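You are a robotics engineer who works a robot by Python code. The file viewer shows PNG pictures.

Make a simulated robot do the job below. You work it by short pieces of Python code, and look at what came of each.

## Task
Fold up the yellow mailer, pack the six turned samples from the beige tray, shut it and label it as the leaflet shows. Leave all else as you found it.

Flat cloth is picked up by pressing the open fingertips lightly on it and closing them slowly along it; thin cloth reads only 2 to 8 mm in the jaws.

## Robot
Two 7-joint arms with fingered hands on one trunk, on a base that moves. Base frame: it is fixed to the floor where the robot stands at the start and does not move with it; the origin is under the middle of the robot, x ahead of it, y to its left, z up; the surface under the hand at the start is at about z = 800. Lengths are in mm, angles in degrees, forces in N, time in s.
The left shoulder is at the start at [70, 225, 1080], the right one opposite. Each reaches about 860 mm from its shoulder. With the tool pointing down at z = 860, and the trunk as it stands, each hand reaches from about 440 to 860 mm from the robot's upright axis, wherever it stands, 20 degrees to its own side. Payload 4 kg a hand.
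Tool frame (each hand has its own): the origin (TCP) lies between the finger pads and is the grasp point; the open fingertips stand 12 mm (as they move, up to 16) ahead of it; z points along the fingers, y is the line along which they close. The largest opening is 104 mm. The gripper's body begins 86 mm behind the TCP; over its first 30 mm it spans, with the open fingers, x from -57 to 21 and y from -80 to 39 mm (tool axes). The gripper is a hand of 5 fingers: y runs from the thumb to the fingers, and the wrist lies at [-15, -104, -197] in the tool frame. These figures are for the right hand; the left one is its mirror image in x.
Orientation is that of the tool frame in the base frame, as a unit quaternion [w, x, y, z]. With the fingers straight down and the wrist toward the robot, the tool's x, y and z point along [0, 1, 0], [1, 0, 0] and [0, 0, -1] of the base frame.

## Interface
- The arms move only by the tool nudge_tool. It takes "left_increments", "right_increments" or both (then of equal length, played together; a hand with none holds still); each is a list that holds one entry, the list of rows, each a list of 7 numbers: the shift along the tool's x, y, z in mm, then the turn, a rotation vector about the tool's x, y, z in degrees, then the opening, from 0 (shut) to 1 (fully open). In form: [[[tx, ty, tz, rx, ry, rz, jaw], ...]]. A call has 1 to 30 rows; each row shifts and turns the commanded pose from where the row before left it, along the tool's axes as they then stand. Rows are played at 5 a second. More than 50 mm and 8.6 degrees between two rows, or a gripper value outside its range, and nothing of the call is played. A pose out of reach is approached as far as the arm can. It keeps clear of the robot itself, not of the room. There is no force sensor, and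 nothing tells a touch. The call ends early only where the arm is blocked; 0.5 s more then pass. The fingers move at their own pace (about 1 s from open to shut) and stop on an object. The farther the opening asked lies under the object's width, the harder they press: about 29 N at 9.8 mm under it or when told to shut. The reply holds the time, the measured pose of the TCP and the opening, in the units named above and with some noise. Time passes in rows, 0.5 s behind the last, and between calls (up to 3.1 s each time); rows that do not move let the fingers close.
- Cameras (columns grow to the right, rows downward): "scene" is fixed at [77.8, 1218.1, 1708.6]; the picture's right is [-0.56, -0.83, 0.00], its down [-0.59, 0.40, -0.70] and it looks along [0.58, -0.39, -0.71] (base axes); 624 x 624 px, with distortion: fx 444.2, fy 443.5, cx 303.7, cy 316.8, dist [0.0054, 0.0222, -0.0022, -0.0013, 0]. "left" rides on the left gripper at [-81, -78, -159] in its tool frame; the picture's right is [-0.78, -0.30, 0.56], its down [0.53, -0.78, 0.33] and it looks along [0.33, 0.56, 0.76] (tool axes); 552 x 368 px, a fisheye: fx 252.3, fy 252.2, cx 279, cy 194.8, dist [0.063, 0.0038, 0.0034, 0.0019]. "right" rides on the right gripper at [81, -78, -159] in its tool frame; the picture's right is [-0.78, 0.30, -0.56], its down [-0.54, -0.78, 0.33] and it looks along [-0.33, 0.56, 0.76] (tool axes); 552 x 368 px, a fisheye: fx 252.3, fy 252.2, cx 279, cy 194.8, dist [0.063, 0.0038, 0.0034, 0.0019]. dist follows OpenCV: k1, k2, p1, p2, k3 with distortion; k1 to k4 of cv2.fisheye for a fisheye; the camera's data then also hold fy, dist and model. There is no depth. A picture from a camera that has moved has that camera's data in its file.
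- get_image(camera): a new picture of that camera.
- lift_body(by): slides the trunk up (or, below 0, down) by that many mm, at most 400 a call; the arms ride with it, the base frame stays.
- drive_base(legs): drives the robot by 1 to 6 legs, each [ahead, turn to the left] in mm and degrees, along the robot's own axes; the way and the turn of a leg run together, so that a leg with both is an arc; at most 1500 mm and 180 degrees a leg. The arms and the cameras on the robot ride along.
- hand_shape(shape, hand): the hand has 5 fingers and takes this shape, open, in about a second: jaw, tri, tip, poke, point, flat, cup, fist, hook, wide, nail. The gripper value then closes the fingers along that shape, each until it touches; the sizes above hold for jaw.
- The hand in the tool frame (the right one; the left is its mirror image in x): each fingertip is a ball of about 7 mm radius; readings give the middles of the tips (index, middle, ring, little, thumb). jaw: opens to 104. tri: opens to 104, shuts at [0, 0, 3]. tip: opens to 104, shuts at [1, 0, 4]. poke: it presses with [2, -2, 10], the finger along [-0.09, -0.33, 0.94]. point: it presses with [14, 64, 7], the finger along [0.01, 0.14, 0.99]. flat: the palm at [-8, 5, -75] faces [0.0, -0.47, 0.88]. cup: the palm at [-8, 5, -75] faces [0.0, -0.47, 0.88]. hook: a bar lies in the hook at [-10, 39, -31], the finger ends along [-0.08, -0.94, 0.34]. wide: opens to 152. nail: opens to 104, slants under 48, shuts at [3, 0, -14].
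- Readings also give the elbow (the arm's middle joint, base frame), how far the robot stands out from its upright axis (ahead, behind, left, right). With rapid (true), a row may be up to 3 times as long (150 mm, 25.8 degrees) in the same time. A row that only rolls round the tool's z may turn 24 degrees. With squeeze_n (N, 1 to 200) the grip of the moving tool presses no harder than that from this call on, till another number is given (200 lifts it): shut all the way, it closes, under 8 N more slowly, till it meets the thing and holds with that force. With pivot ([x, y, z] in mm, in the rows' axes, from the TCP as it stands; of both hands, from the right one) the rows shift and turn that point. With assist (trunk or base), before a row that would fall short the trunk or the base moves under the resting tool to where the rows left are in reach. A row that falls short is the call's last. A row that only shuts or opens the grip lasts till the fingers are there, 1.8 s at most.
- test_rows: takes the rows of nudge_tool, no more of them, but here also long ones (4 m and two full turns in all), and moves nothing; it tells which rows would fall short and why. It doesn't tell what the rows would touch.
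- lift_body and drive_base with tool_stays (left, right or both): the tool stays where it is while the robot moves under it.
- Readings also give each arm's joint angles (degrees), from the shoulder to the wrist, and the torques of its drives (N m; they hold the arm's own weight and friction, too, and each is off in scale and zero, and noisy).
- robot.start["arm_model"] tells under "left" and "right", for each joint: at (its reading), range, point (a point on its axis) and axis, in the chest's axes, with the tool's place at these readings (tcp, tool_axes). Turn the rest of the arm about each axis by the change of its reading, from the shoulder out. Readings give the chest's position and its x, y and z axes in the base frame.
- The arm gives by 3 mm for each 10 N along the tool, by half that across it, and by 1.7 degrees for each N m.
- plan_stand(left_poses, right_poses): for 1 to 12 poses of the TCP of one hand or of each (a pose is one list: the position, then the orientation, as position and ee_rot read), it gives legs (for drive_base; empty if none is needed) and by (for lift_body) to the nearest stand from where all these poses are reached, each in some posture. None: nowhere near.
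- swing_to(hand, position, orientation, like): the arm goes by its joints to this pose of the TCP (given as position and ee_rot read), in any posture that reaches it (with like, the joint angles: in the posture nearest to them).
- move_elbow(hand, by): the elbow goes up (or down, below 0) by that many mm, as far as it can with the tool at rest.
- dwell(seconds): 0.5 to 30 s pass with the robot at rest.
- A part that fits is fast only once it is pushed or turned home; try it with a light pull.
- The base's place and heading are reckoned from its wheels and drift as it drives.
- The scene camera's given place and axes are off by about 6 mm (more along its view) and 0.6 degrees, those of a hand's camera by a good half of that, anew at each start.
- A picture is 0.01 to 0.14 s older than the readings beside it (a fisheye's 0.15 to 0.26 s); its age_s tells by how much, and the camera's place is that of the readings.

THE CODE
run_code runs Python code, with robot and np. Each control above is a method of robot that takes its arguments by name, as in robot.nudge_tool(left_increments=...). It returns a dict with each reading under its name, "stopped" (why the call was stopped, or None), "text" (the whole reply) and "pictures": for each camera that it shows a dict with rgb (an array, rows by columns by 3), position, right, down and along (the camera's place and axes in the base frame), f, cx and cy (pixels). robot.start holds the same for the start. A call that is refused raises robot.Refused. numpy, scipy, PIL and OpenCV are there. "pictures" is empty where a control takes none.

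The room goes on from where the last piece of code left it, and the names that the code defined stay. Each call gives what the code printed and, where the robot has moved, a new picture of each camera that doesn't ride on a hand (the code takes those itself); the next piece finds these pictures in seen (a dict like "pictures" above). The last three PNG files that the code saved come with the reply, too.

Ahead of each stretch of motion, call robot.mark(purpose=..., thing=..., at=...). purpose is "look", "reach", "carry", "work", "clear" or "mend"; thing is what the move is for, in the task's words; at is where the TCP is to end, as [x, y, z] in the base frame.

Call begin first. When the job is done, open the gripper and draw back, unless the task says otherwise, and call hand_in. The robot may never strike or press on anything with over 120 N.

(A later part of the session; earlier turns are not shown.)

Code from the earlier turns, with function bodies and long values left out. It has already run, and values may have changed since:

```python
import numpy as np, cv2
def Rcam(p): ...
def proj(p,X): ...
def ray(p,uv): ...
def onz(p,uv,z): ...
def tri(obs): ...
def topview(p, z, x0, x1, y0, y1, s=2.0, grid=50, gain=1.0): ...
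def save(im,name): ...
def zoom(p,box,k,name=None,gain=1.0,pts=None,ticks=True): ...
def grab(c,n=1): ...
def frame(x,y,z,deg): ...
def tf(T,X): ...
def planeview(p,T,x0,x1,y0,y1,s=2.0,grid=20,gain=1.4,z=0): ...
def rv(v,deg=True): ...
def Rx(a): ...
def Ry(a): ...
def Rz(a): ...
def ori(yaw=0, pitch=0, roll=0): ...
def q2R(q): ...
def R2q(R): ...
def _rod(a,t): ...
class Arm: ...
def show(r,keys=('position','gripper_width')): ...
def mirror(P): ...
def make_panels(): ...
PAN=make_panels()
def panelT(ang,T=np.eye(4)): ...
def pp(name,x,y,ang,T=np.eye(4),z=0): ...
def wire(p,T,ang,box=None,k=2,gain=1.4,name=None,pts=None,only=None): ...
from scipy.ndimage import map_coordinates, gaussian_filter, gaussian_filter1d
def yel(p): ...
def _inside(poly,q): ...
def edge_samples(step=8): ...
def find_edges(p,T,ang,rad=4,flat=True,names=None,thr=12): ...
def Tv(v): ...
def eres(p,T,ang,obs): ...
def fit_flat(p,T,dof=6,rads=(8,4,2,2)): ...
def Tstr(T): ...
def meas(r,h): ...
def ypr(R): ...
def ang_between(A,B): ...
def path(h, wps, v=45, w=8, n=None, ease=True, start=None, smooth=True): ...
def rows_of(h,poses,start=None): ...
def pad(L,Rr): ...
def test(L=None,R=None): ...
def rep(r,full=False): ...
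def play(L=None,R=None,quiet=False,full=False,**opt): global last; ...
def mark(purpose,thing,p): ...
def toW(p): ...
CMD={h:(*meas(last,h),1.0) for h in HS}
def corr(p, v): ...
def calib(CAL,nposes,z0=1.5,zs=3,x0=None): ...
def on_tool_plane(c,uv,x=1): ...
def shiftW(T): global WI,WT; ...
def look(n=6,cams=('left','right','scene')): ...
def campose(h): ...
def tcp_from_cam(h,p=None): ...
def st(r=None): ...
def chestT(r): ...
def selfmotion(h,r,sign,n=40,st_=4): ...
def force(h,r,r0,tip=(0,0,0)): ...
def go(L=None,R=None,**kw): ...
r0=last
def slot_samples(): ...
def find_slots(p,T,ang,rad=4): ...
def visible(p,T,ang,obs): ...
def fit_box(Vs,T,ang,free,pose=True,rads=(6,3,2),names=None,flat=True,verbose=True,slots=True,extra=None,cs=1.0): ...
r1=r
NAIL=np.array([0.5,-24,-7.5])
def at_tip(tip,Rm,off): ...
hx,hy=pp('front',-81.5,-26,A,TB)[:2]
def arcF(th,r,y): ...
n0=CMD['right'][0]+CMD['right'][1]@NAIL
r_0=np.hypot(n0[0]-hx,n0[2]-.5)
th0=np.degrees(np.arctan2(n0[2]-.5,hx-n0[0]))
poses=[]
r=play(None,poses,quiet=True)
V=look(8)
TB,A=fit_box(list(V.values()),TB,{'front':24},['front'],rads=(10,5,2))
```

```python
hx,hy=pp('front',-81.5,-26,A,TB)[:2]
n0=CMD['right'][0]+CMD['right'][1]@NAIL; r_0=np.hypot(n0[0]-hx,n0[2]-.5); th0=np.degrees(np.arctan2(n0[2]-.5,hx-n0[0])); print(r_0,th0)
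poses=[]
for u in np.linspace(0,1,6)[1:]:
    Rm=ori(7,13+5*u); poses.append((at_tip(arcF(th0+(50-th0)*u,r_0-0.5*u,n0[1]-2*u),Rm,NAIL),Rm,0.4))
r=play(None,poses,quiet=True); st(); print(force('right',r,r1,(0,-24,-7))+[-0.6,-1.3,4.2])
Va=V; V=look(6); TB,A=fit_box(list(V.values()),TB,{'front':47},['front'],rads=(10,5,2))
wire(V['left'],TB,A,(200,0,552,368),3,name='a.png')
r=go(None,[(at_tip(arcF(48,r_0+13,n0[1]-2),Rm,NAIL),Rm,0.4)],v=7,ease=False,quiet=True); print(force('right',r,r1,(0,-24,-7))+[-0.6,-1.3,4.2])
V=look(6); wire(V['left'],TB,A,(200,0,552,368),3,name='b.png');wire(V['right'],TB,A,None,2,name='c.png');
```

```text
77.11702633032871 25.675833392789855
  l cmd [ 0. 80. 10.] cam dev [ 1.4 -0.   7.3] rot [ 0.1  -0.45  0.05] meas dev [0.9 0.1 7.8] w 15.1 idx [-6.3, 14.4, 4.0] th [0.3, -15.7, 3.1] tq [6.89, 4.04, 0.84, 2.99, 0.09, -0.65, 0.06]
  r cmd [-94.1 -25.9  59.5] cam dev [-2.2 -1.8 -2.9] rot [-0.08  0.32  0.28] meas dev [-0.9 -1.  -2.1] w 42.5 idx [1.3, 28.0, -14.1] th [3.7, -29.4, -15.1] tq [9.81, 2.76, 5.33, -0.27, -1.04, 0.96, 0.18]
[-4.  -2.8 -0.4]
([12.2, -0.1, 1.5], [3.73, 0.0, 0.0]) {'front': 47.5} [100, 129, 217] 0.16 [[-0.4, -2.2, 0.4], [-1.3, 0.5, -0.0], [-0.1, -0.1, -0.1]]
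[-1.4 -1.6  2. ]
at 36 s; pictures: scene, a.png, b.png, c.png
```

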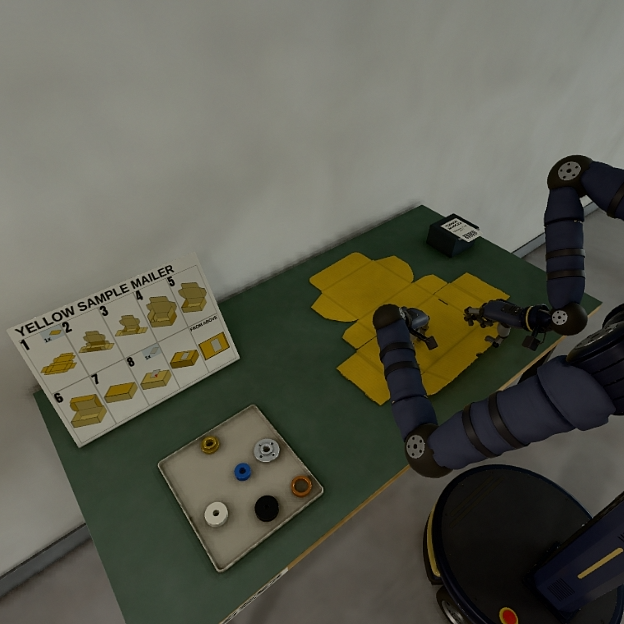

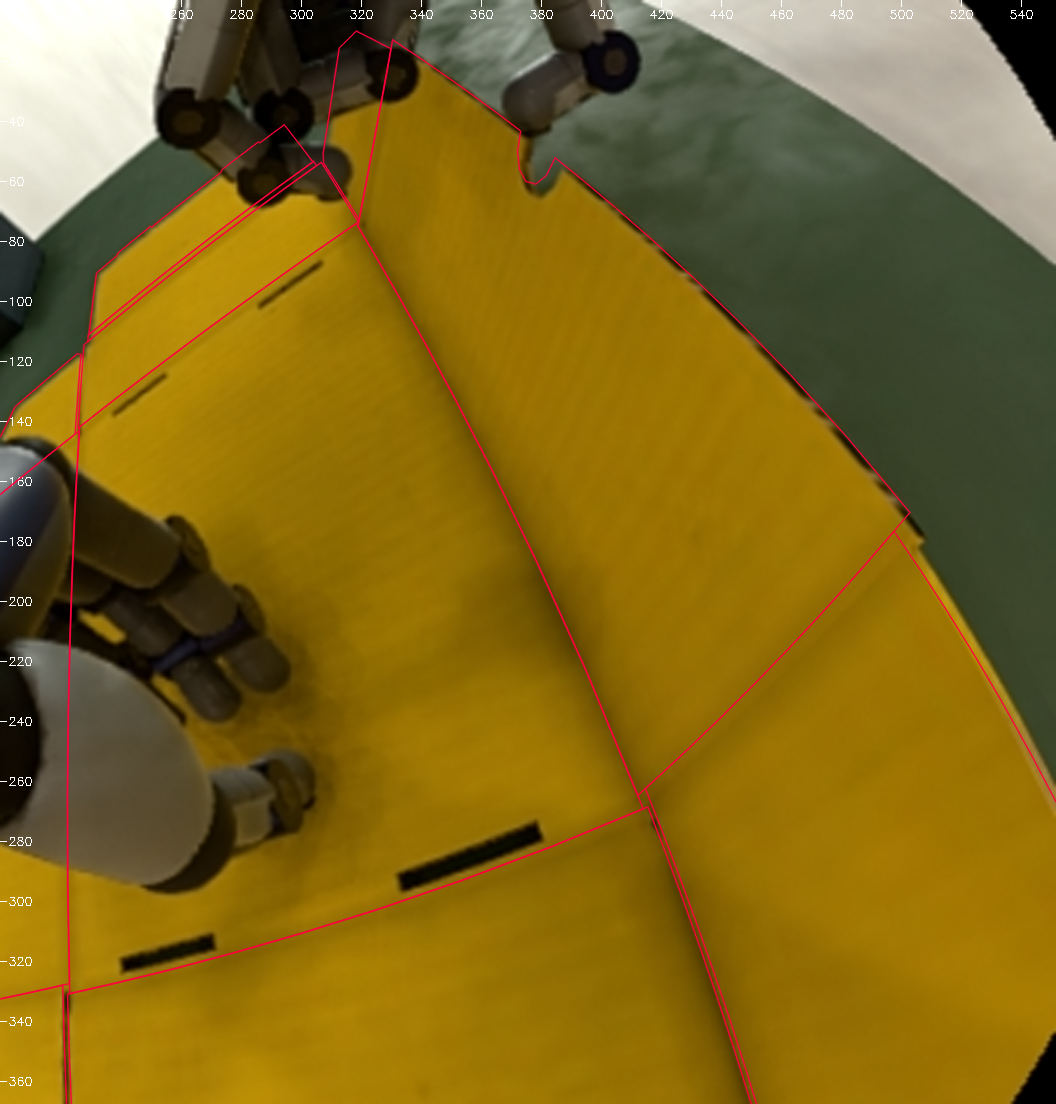

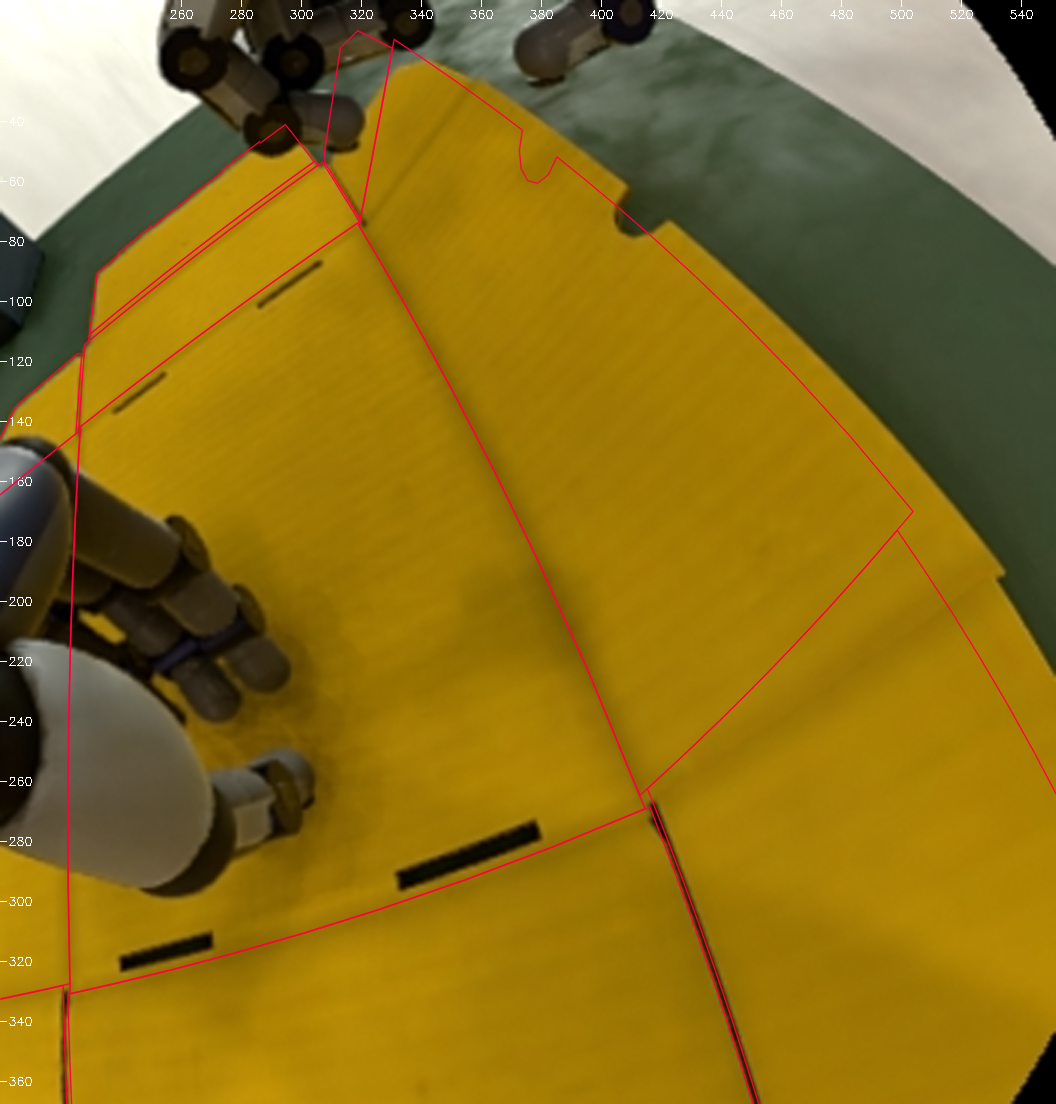

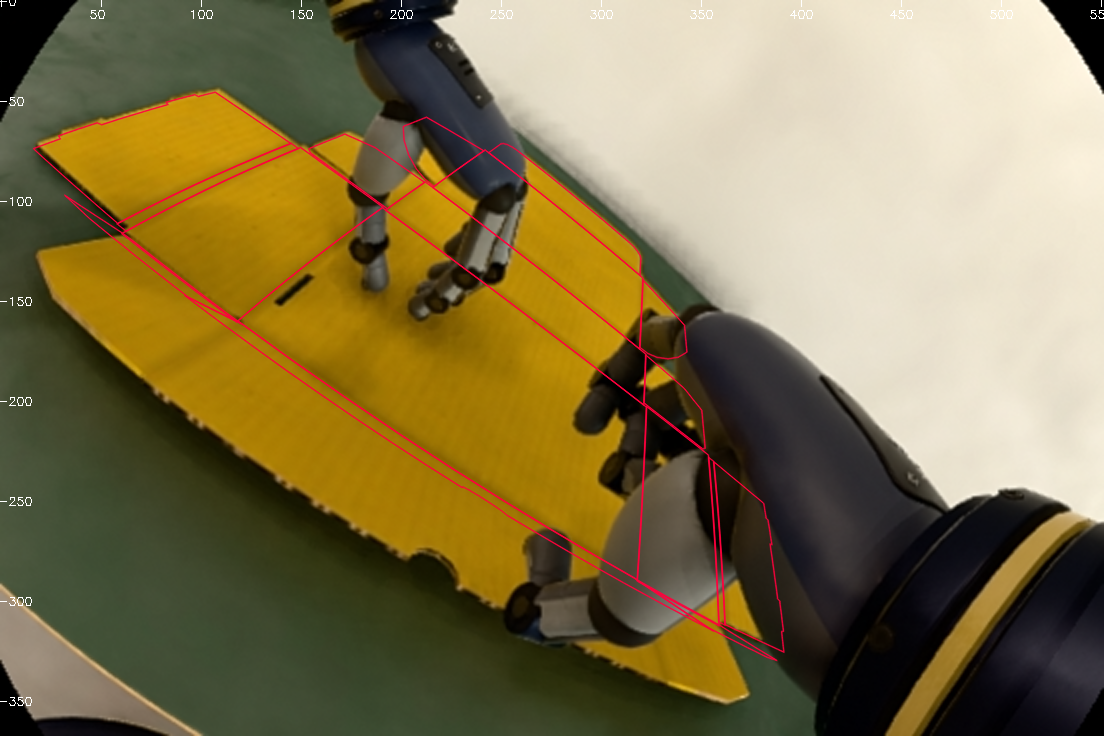

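```python
def scan_angle(Vs,T,ang,name,rng,names,flat=True):
    sc=[]
    for a in rng:
        aa=dict(ang); aa[name]=a
        sc.append(sum(len(visible(p,T,aa,find_edges(p,T,aa,1.5,flat=flat,names=names))) for p in Vs))
    i=int(np.argmax(gaussian_filter1d(np.array(sc,float),0.8))); return rng[i],sc
a,sc=scan_angle(list(V.values()),TB,A,'front',np.arange(10,46,1.5),['front','efL','efR']); print(a,sc)
TB,A=fit_box(list(V.values()),TB,{'front':a},['front'],rads=(4,2))
```

```text
20.5 [1, 12, 30, 38, 59, 71, 77, 79, 87, 62, 33, 27, 24, 23, 25, 26, 23, 23, 22, 12, 6, 9, 10, 10]
([11.7, -0.3, 1.5], [3.74, 0.0, 0.0]) {'front': 21.4} [122, 144, 211] 0.14 [[0.2, -1.9, 0.4], [-2.9, 0.8, 0.3], [-0.0, -0.1, -0.0]]
at 36 s; pictures: none, as the robot has not moved
```

```python
BALL=np.array([0.5,-27,-14.])
hx,hy=pp('front',-81.5,-26,A,TB)[:2]; y=-30
mark('work','yellow mailer: front wall',(-20,-30,45))
Rm=ori(7,12)
wp=[(at_tip((hx-88,y,44),Rm,BALL),Rm,0.4),(at_tip((hx-88,y,21),Rm,BALL),Rm,0.4),(at_tip((hx-76,y,16),Rm,BALL),Rm,0.4),(at_tip(arcF(17,70,y),Rm,BALL),Rm,0.4)]
for th,rr in [(30,69),(45,68),(60,66),(75,64),(90,63),(100,63),(110,63)]:
    wp.append((at_tip(arcF(th,rr,y),Rm,BALL),Rm,0.4))
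pr=path('right',wp,v=16); print(len(pr)); test(None,pr)
```

```text
14
every row is in reach
right fingertips at the last pose, as now bent (base frame): [[586.0, 439.0, 871.0], [550.0, 421.0, 896.0], [549.0, 405.0, 903.0], [549.0, 393.0, 910.0], [532.0, 428.0, 860.0]]
at 36 s; pictures: scene
```

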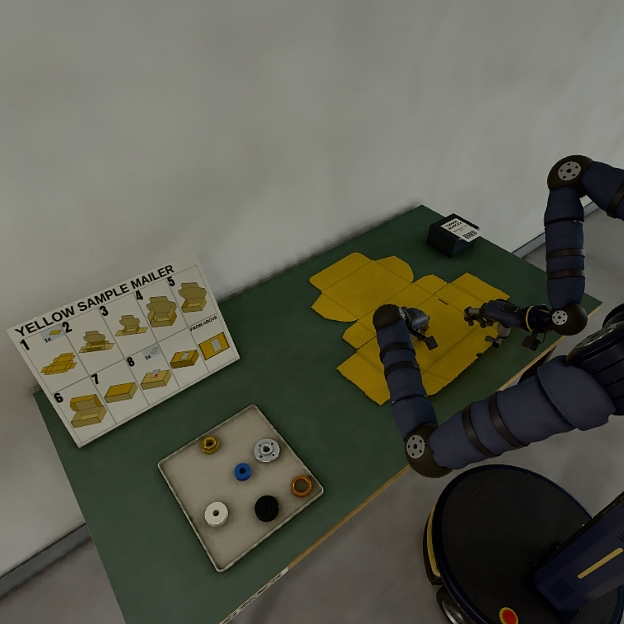

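```python
pr=path('right',wp,v=13)
r=play(None,pr,quiet=True); st(); print(force('right',r,r1,(0,-24,-7))+[-0.6,-1.3,4.2])
V=look(6)
a,sc=scan_angle(list(V.values()),TB,A,'front',np.arange(95,130,1.5),['front','efL','efR'],flat=False); print(a,sc)
TB,A=fit_box(list(V.values()),TB,{'front':a},['front'],rads=(6,4,2))
wire(V['left'],TB,A,None,2,name='a.png');wire(V['right'],TB,A,None,2,name='b.png');
```

```text
l cmd [ 0. 80. 10.] cam dev [ 0.7 -0.9  7.4] rot [ 0.07 -0.39  0.13] meas dev [ 0.7 -0.1  7.8] w 16.2 idx [-6.3, 14.4, 4.0] th [0.1, -16.0, 3.7] tq [6.74, 4.02, 0.81, 3.01, 0.04, -0.73, 0.11]
  r cmd [-17.2 -26.9  51.6] cam dev [-1.7  1.   0.3] rot [-0.02 -0.05  0.11] meas dev [-1.7  1.4  1.6] w 42.0 idx [1.3, 28.0, -14.1] th [2.2, -28.0, -15.0] tq [9.56, 2.68, 5.61, -0.99, -0.79, 0.65, 0.06]
[-5.  -2.   2.3]
102.5 [6, 6, 8, 8, 15, 15, 13, 10, 8, 7, 7, 8, 10, 10, 8, 7, 5, 5, 7, 6, 3, 4, 6, 9]
([29.3, 4.9, 1.5], [11.18, 0.0, 0.0]) {'front': 94.6} [76, 92, 195] 0.14 [[0.3, -0.9, -0.4], [0.8, 0.3, -1.3], [-0.1, -0.0, -0.0]]
at 40 s; pictures: scene, a.png, b.png
```

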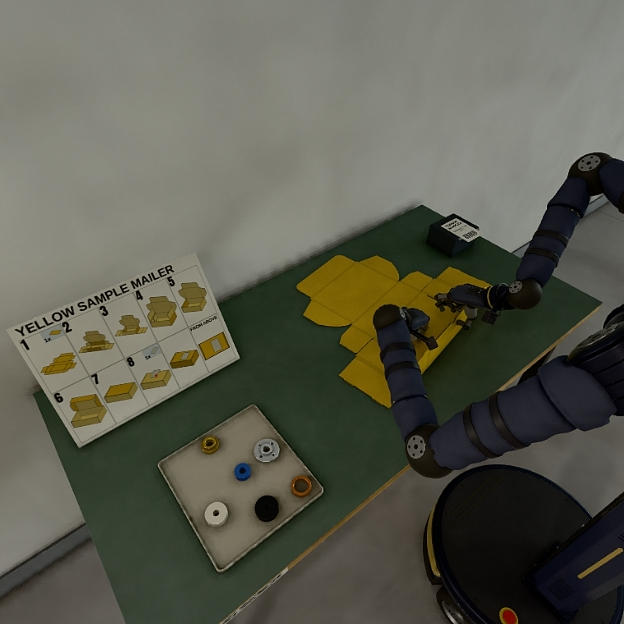

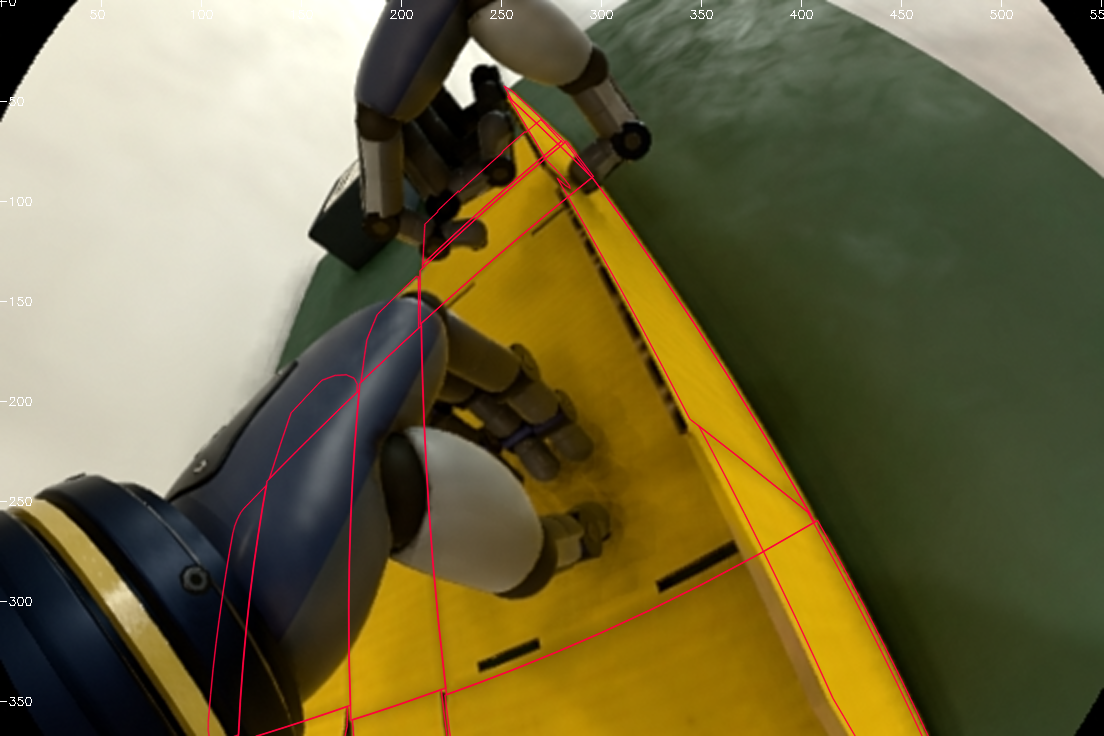

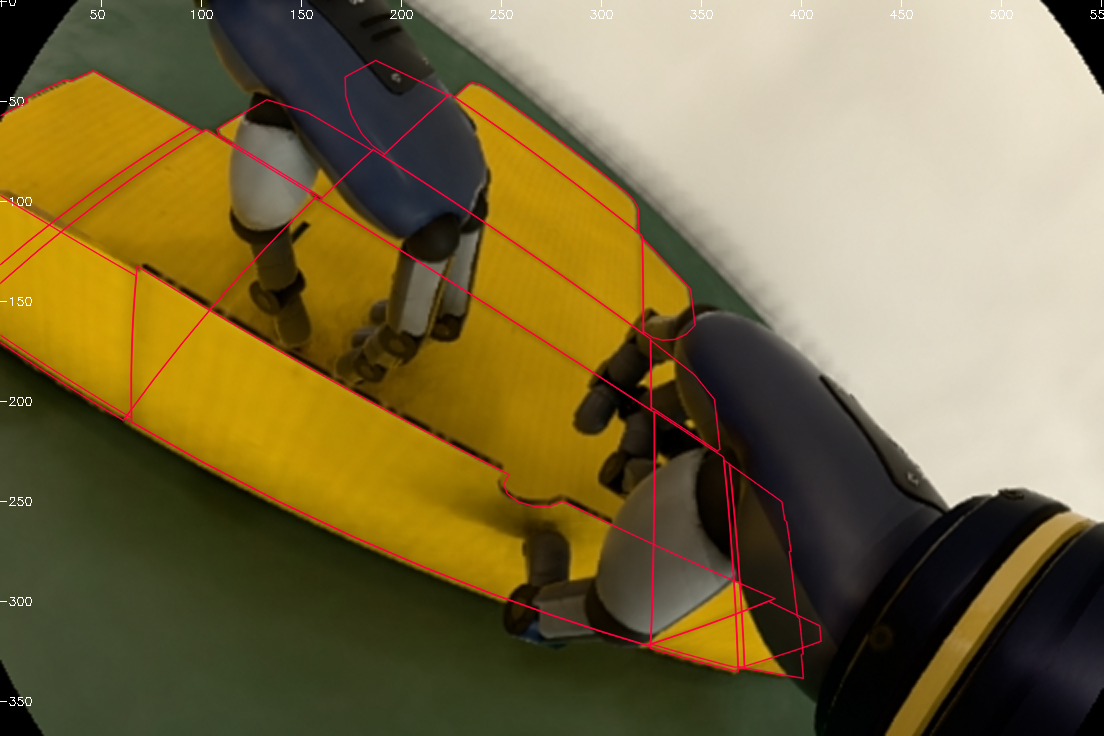

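```python
Rl=ori(-80,1.5); TH=np.array([0,-15.5,5.])
pth=np.array([0,80,17.])+ori(-80,10)@TH
pl_=at_tip(pth,Rl,TH); print(pl_)
r=go([(pl_+[0,0,-13],Rl,None)],None,v=5,w=3,quiet=True); st(); print(force('left',r,r0,(0,0,8)))
def arcB(th,rr,y,T,xh=-81.5,s=-1): return tf(T,[xh+s*rr*np.cos(np.radians(th)),y,rr*np.sin(np.radians(th))])
b0=CMD['right'][0]+CMD['right'][1]@BALL; yb=tf(np.linalg.inv(TB),b0); print(yb)
Rm=ori(10,8)
wp=[(at_tip(arcB(th,rr,yb[1],TB),Rm,BALL),Rm,0.4) for th,rr in [(100,62),(108,62),(116,62)]]
r=go(None,wp,v=7,quiet=True); st(); print(force('right',r,r1,(0,-24,-7))+[-0.6,-1.3,4.2])
V=look(6)
TB,A=fit_box(list(V.values()),TB,{'front':118},[],rads=(8,4,2),names=[n for n in PAN if n not in('front','efL','efR')])
wire(V['left'],TB,A,None,2,name='a.png');wire(V['right'],TB,A,None,2,name='b.png');
```

```text
[ 0.16800887 79.04717436 14.7884438 ]
  l cmd [ 0.2 79.   1.8] cam dev [ 0.9 -0.9 13.4] rot [-0.14 -0.54  0.34] meas dev [ 0.4 -1.  13.7] w 16.4 idx [-6.3, 14.4, 4.0] th [-0.2, -14.8, 3.1] tq [3.05, 3.93, -2.03, -0.25, -0.57, -1.1, -0.03]
  r cmd [-17.2 -26.9  51.6] cam dev [-0.7  0.9  1. ] rot [ 0.01 -0.29  0.06] meas dev [-2.1  1.3  1.5] w 42.0 idx [1.3, 28.0, -14.1] th [1.1, -29.3, -15.7] tq [9.9, 2.7, 5.68, -0.72, -0.7, 0.63, 0.0]
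[ 1.2  3.4 23.7]
[-80.96636648 -19.55192926  58.20063511]
  l cmd [ 0.2 79.   1.8] cam dev [ 0.8 -0.4 12.1] rot [-0.12 -0.66  0.28] meas dev [ 0.3 -1.3 14. ] w 15.5 idx [-6.3, 14.4, 4.0] th [-0.2, -14.8, 3.1] tq [2.44, 4.35, -1.88, 0.19, -0.54, -1.07, 0.02]
  r cmd [  8.1 -20.3  47.1] cam dev [-4.1  0.9  0.6] rot [ 0.01 -0.1  -0.15] meas dev [-2.5 -0.5  1. ] w 42.2 idx [1.3, 28.0, -14.1] th [1.1, -29.3, -15.7] tq [11.21, 2.61, 6.94, -1.55, -1.04, 0.5, 0.09]
[-5.8 -3.1  0. ]
([29.0, 5.1, 1.5], [11.22, 0.0, 0.0]) {'front': 118.0} [23, 76, 166] 0.11 [[-0.1, -1.5, 0.0], [0.1, 0.3, 0.4], [-0.1, 0.0, -0.0]]
at 43 s; pictures: scene, a.png, b.png
```

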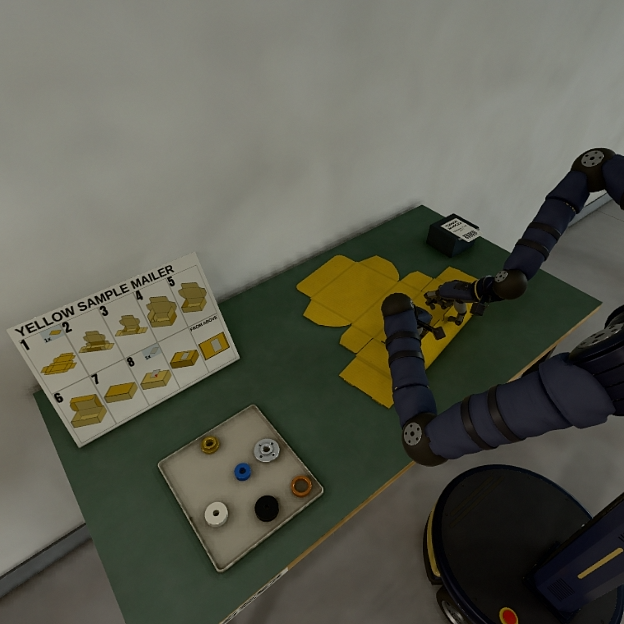

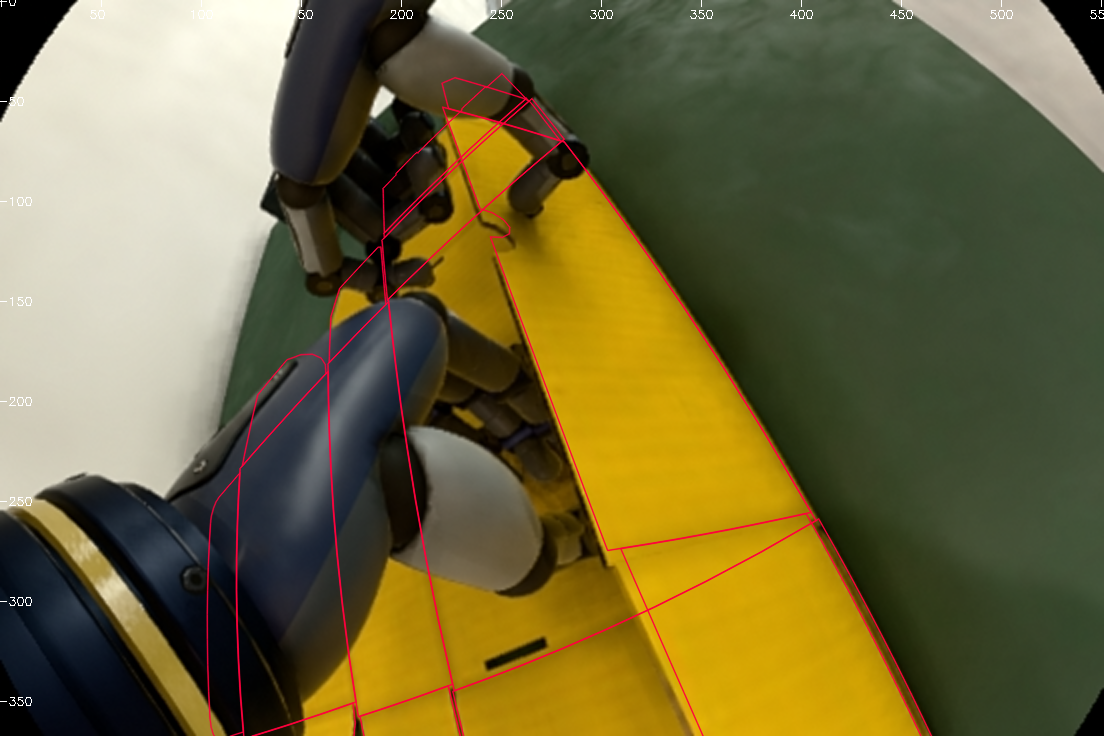

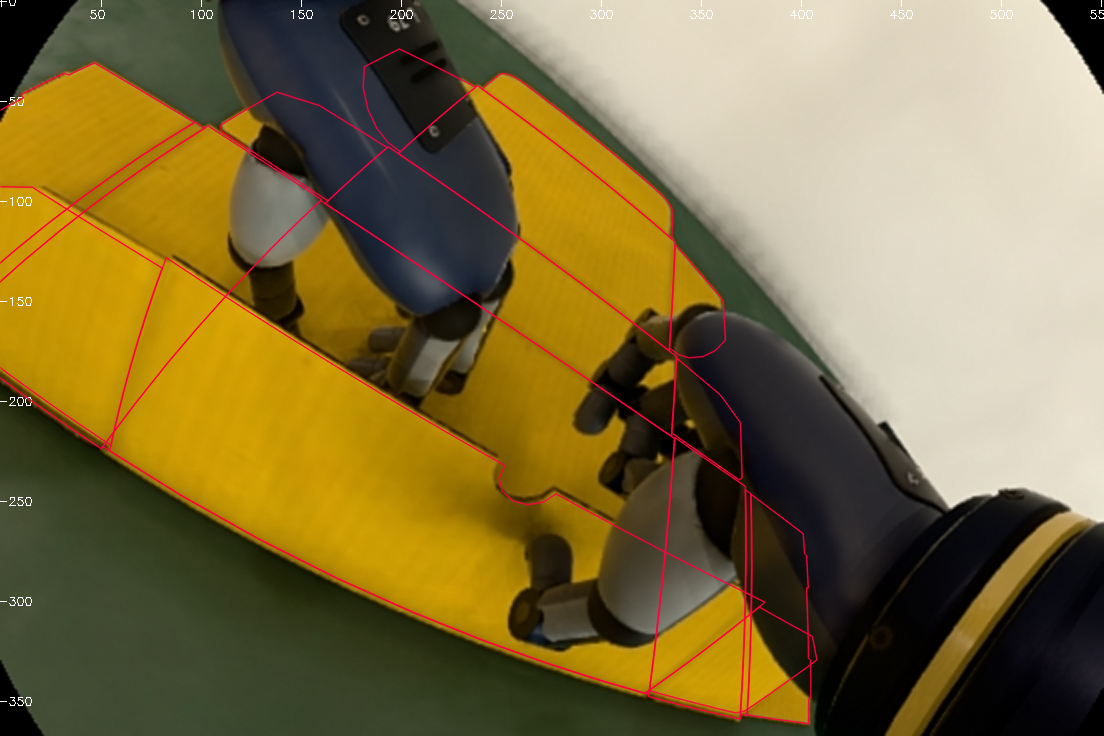

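```python
wp=[(at_tip(arcB(th,rr,yb[1],TB),Rm,BALL),Rm,0.4) for th,rr in [(100,63),(85,65),(72,68)]]
r=go(None,wp,v=14,quiet=True); print(force('right',r,r1,(0,-24,-7))+[-0.6,-1.3,4.2])
V=look(6)
TB,A=fit_box(list(V.values()),TB,{'front':88},[],rads=(4,2),names=[n for n in PAN if n not in('front','efL','efR')])
wire(V['left'],TB,A,None,2,name='a.png');wire(V['right'],TB,A,None,2,name='b.png');
```

```text
[-1.3 -2.  -0.1]
([28.8, 4.7, 1.5], [11.23, 0.0, 0.0]) {'front': 88.0} [55, 86, 179] 0.15 [[-0.7, -1.4, -0.1], [0.2, -1.2, -0.6], [-0.0, 0.0, -0.0]]
at 44 s; pictures: scene, a.png, b.png
```

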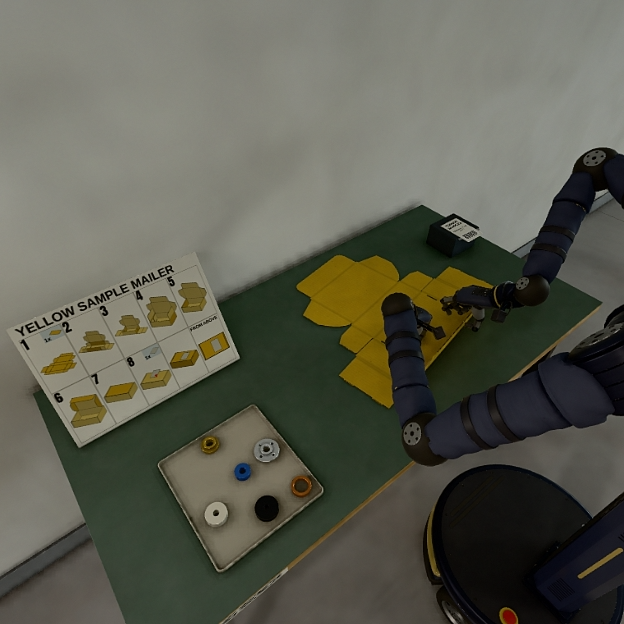

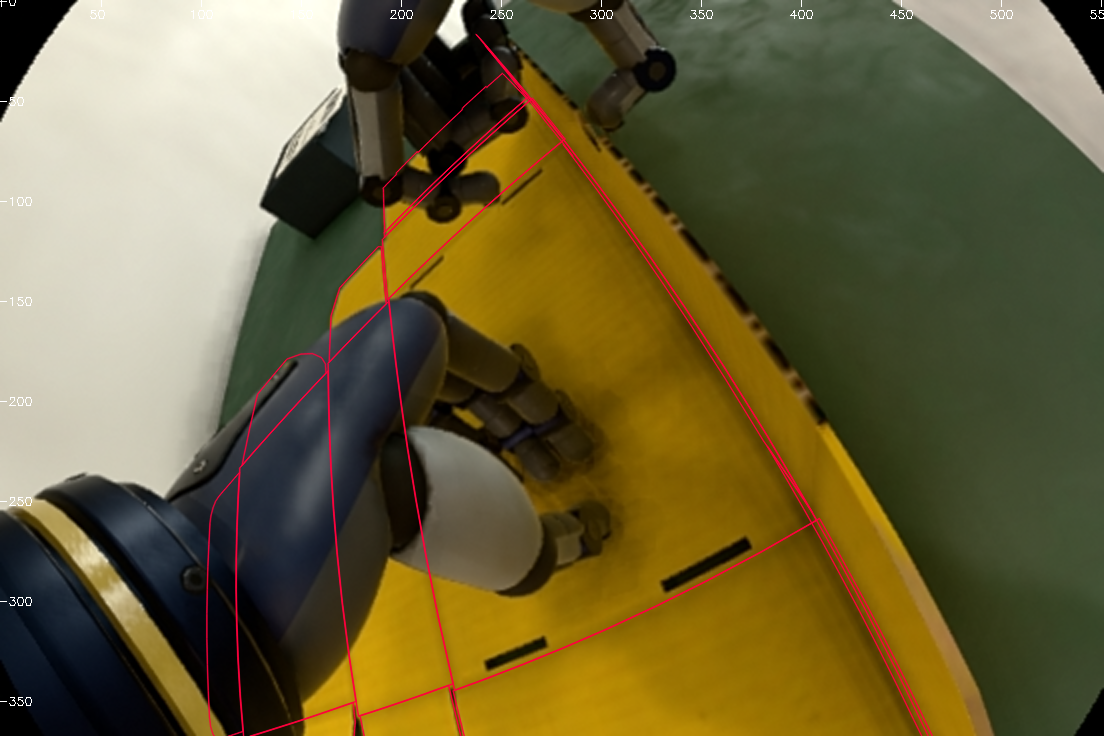

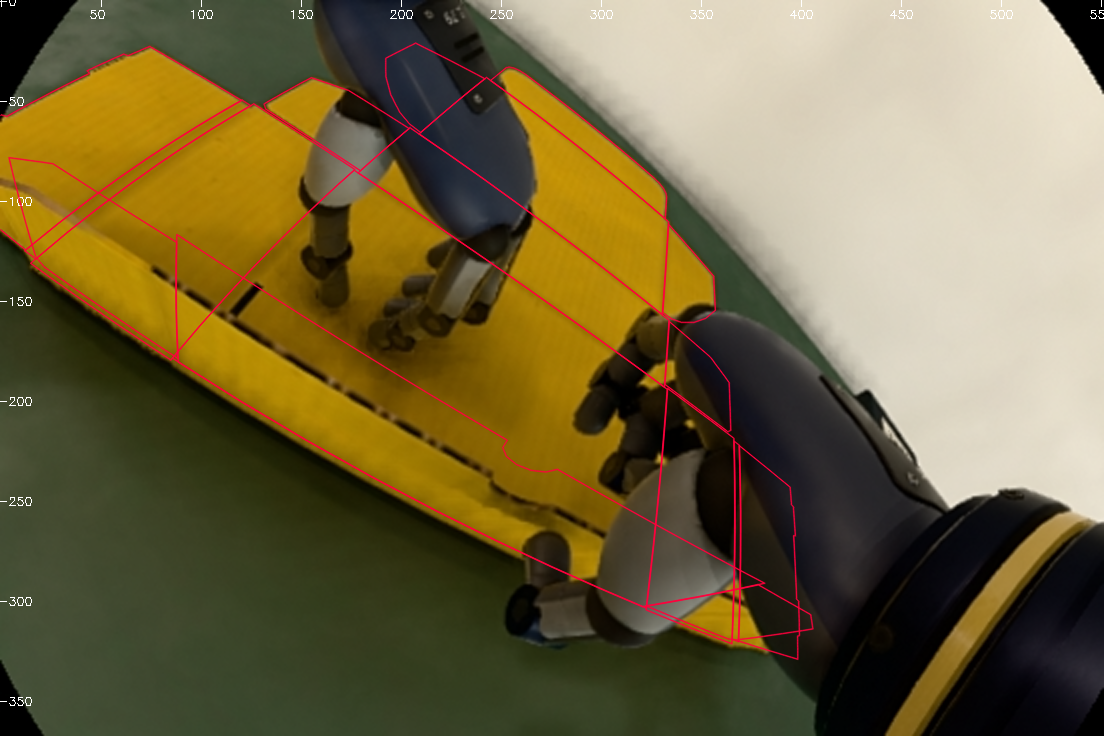

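```python
wp=[(at_tip(arcB(th,rr,yb[1],TB),Rm,BALL),Rm,0.4) for th,rr in [(58,78)]]
r=go(None,wp,v=14,quiet=True); print(force('right',r,r1,(0,-24,-7))+[-0.6,-1.3,4.2])
V=look(6)
def topedge_angle(p,uv,T,xh=-81.5,L=78.5,s=-1):
    # wall angle from a pixel on its free edge
    Ti=np.linalg.inv(T); o=tf(Ti,p['position']); d=Ti[:3,:3]@ray(p,uv)[0]
    o2=np.array([o[0]-xh,o[2]]); d2=d[[0,2]]; out=[]
    for t in np.roots([d2@d2,2*o2@d2,o2@o2-L*L]):
        q=o2+np.real(t)*d2; out.append((round(float(np.degrees(np.arctan2(q[1],s*q[0]))),1),round(float((o+np.real(t)*d)[1]))))
    return out
A={'front':70}
wire(V['left'],TB,A,(250,0,552,368),3,name='a.png');wire(V['right'],TB,A,(0,50,400,368),3,name='b.png');
```

```text
[-1.7 -2.2  1.2]
at 46 s; pictures: scene, a.png, b.png
```

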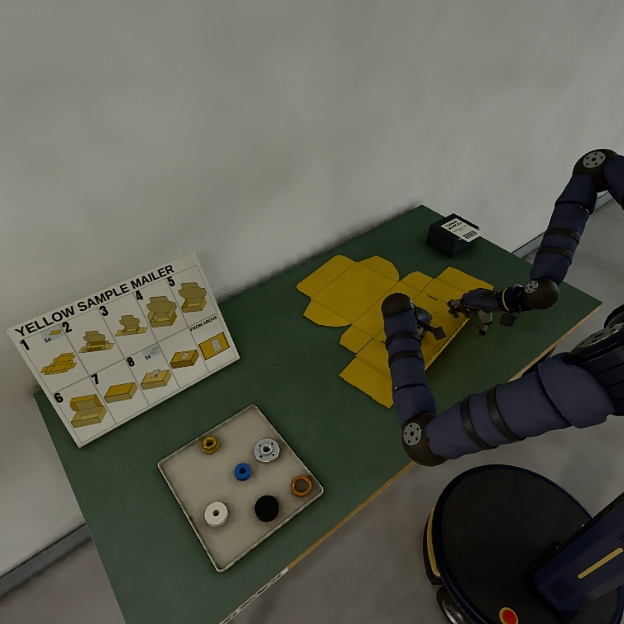

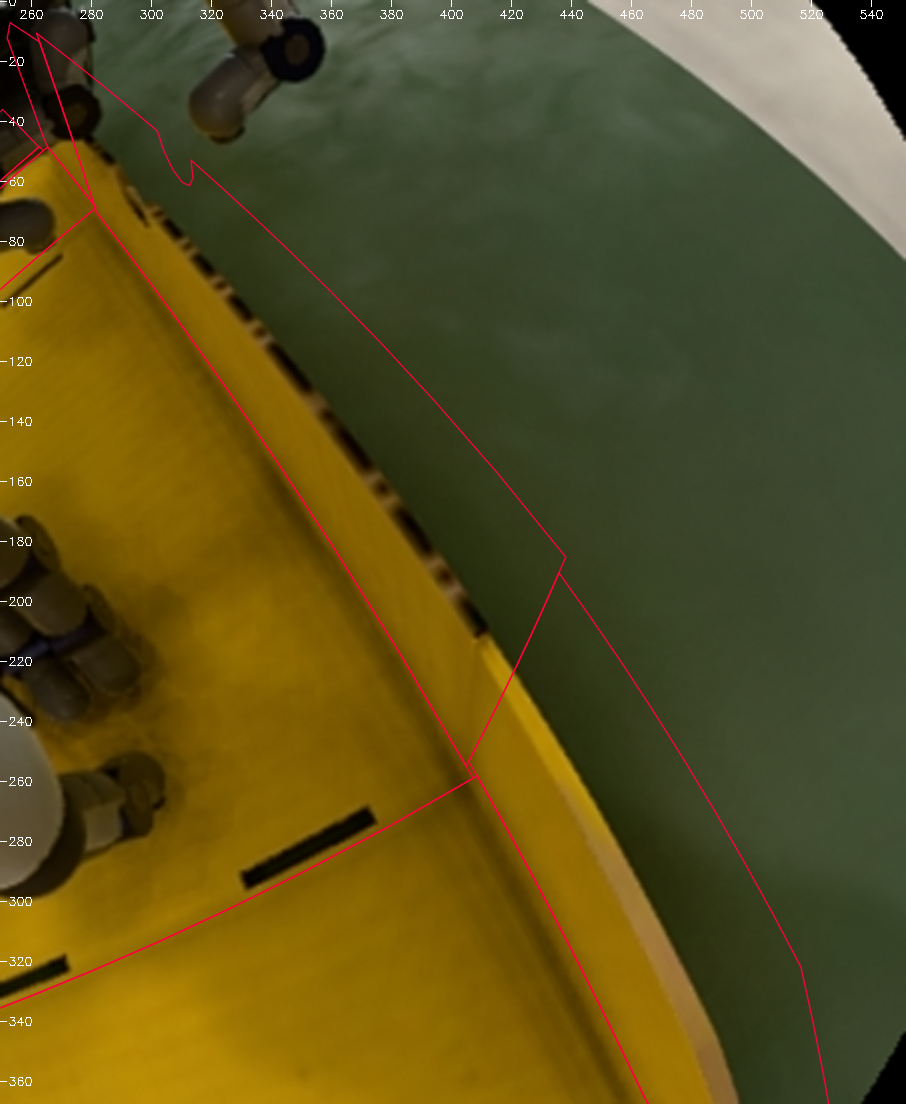

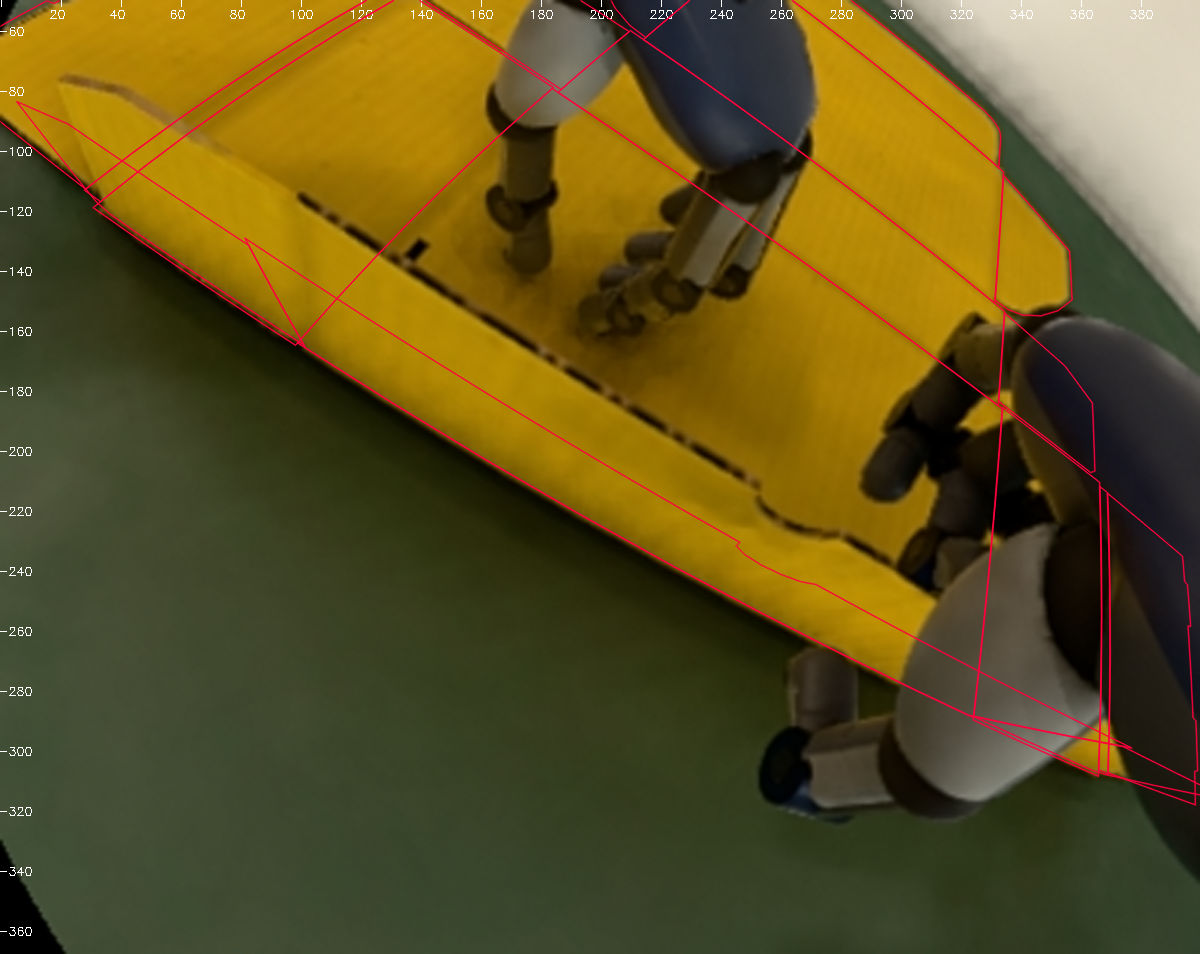

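```python
print(topedge_angle(V['left'],(410.5,211),TB),topedge_angle(V['right'],(100,116),TB))
Rm=ori(11,6)
wp=[(at_tip(arcB(th,rr,yb[1]-3,TB),Rm,BALL),Rm,0.4) for th,rr in [(72,66),(90,63),(105,62),(118,62),(128,62)]]
r=go(None,wp,v=14,quiet=True); st(); print(force('right',r,r1,(0,-24,-7))+[0.7,0.5,3])
V=look(6)
wire(V['left'],TB,{'front':131},None,2,name='a.png');wire(V['right'],TB,{'front':131},None,2,name='b.png');
```

```text
[(-73.6, 79), (80.4, 130)] [(-152.9, 179), (79.4, 123)]
  l cmd [ 0.2 79.   1.8] cam dev [ 0.2 -0.8 12.4] rot [ 0.   -0.25  0.72] meas dev [ 1.  -0.9 13.5] w 16.7 idx [-5.3, 14.3, 4.3] th [-0.2, -15.1, 3.1] tq [2.8, 2.7, -2.35, 1.2, 0.17, -1.55, -0.13]
  r cmd [ 18.6 -21.   39.3] cam dev [-3.7  0.3  0.8] rot [0.11 0.34 0.22] meas dev [-3.5 -0.6  2.1] w 42.3 idx [1.3, 28.0, -14.1] th [1.2, -30.3, -13.5] tq [10.92, 2.57, 6.2, -3.49, -1.17, 0.48, 0.08]
[-9.2 -3.   4.7]
at 48 s; pictures: scene, a.png, b.png
```

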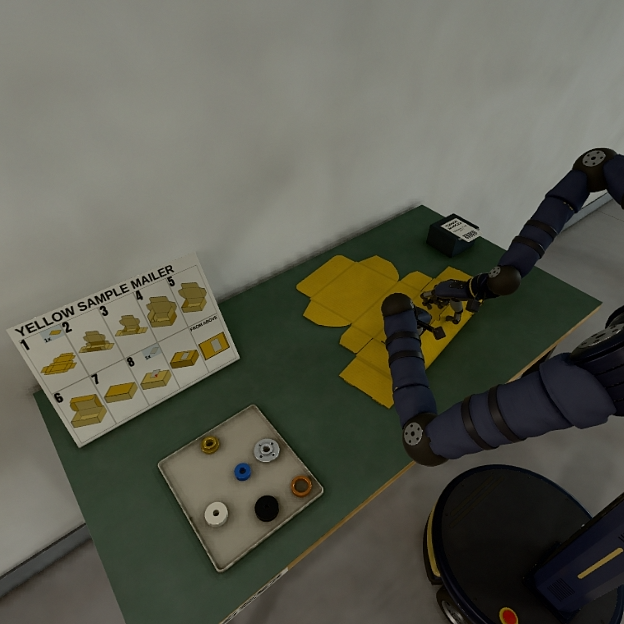

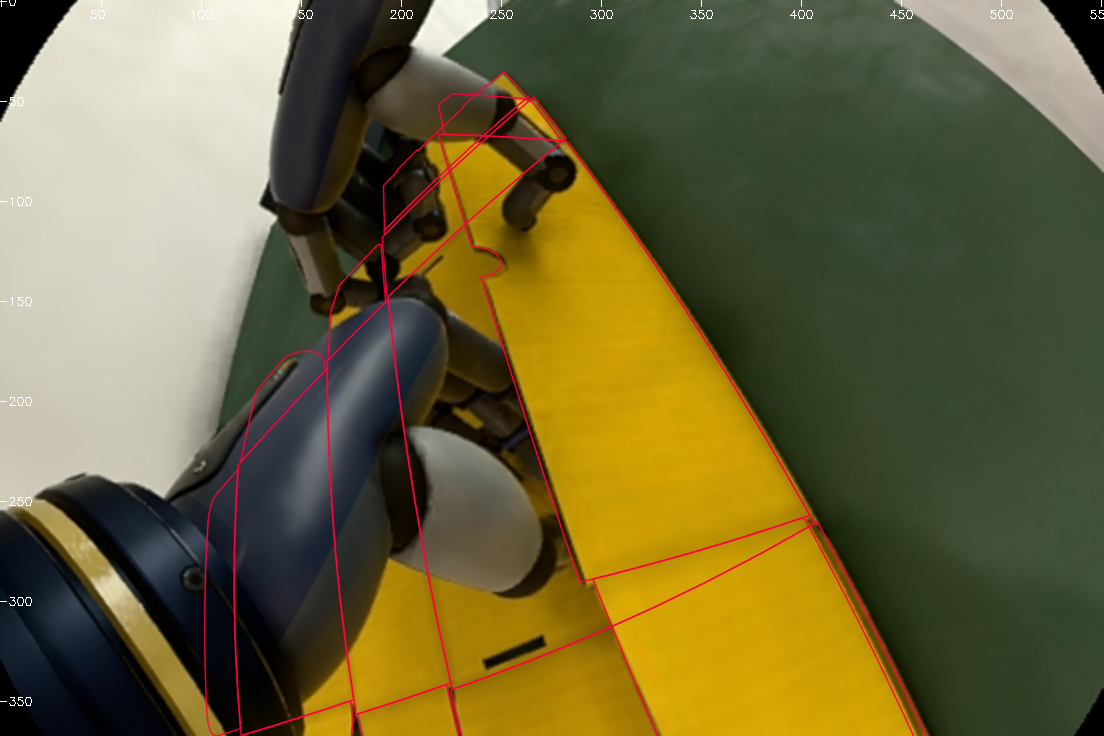

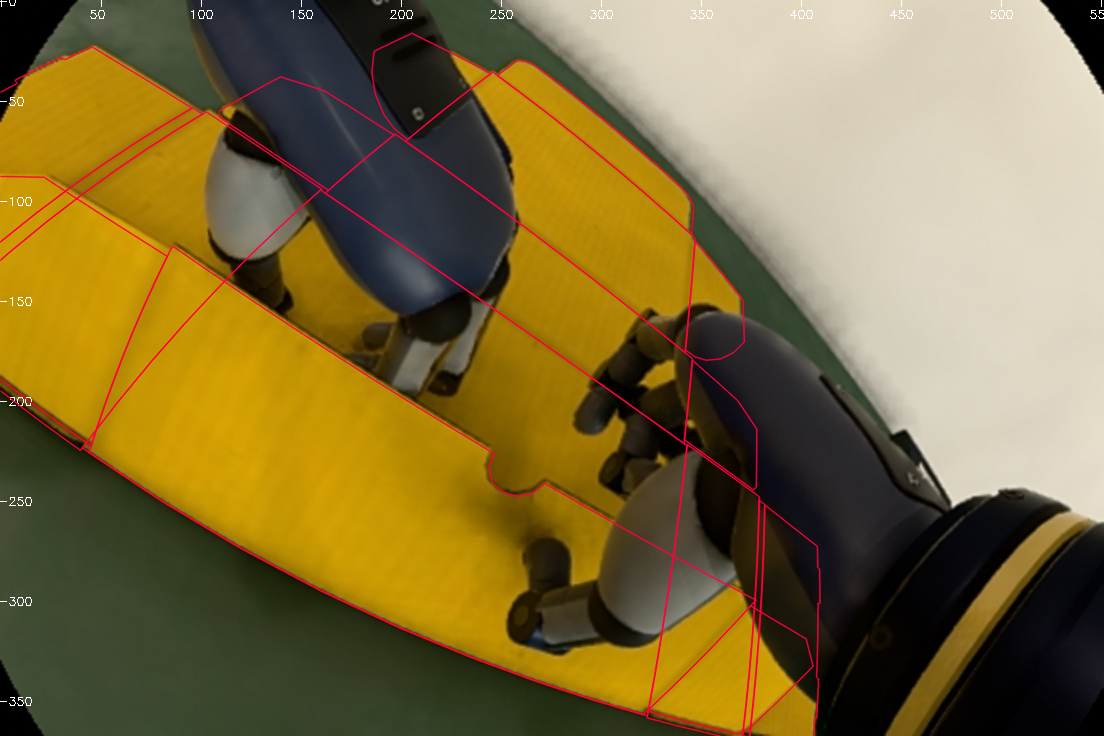

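```python
mark('clear','yellow mailer: front wall',(-50,-60,110))
Rm=ori(14,4)
wp=[(at_tip(arcB(th,rr,yb[1]-3,TB),ori(11,6),BALL),ori(11,6),0.4) for th,rr in [(115,63),(98,65),(82,70)]]+[(at_tip(tf(TB,(-97,-32,98)),Rm,BALL),Rm,0.4),(at_tip(tf(TB,(-90,-70,125)),Rm,BALL),Rm,0.4)]
r=go(None,wp,v=20,quiet=True); rep(r)
V=look(6)
TB,A=fit_box(list(V.values()),TB,{'front':88},[],rads=(4,2),names=[n for n in PAN if n not in('front','efL','efR')])
wire(V['left'],TB,A,None,2,name='a.png');wire(V['right'],TB,A,None,2,name='b.png');
```

```text
t=50.4 stopped=None
 l p=[ 0.3 77.7 14.3] dev=[ 0.2 -1.3 12.5] ypr=[-79.9   1.5   0.7] dang=0.7 w=16.1 el=[-257.  366.  173.] q=[ 28.  28. -39.  94.  65. -70. -45.]
 r p=[-20.6 -75.4 114.5] dev=[-1.9 -0.1  0.1] ypr=[14.1  3.8  0. ] dang=0.2 w=42.8 el=[-131. -382.  470.] q=[ 100.   29. -128.  124. -149.   60.  -75.]
([29.5, 5.6, 1.5], [11.55, 0.0, 0.0]) {'front': 88.0} [85, 132, 173] 0.12 [[-1.2, -1.6, -0.1], [1.0, -0.2, -1.0], [-0.1, 0.0, -0.0]]
at 50 s; pictures: scene, a.png, b.png
```

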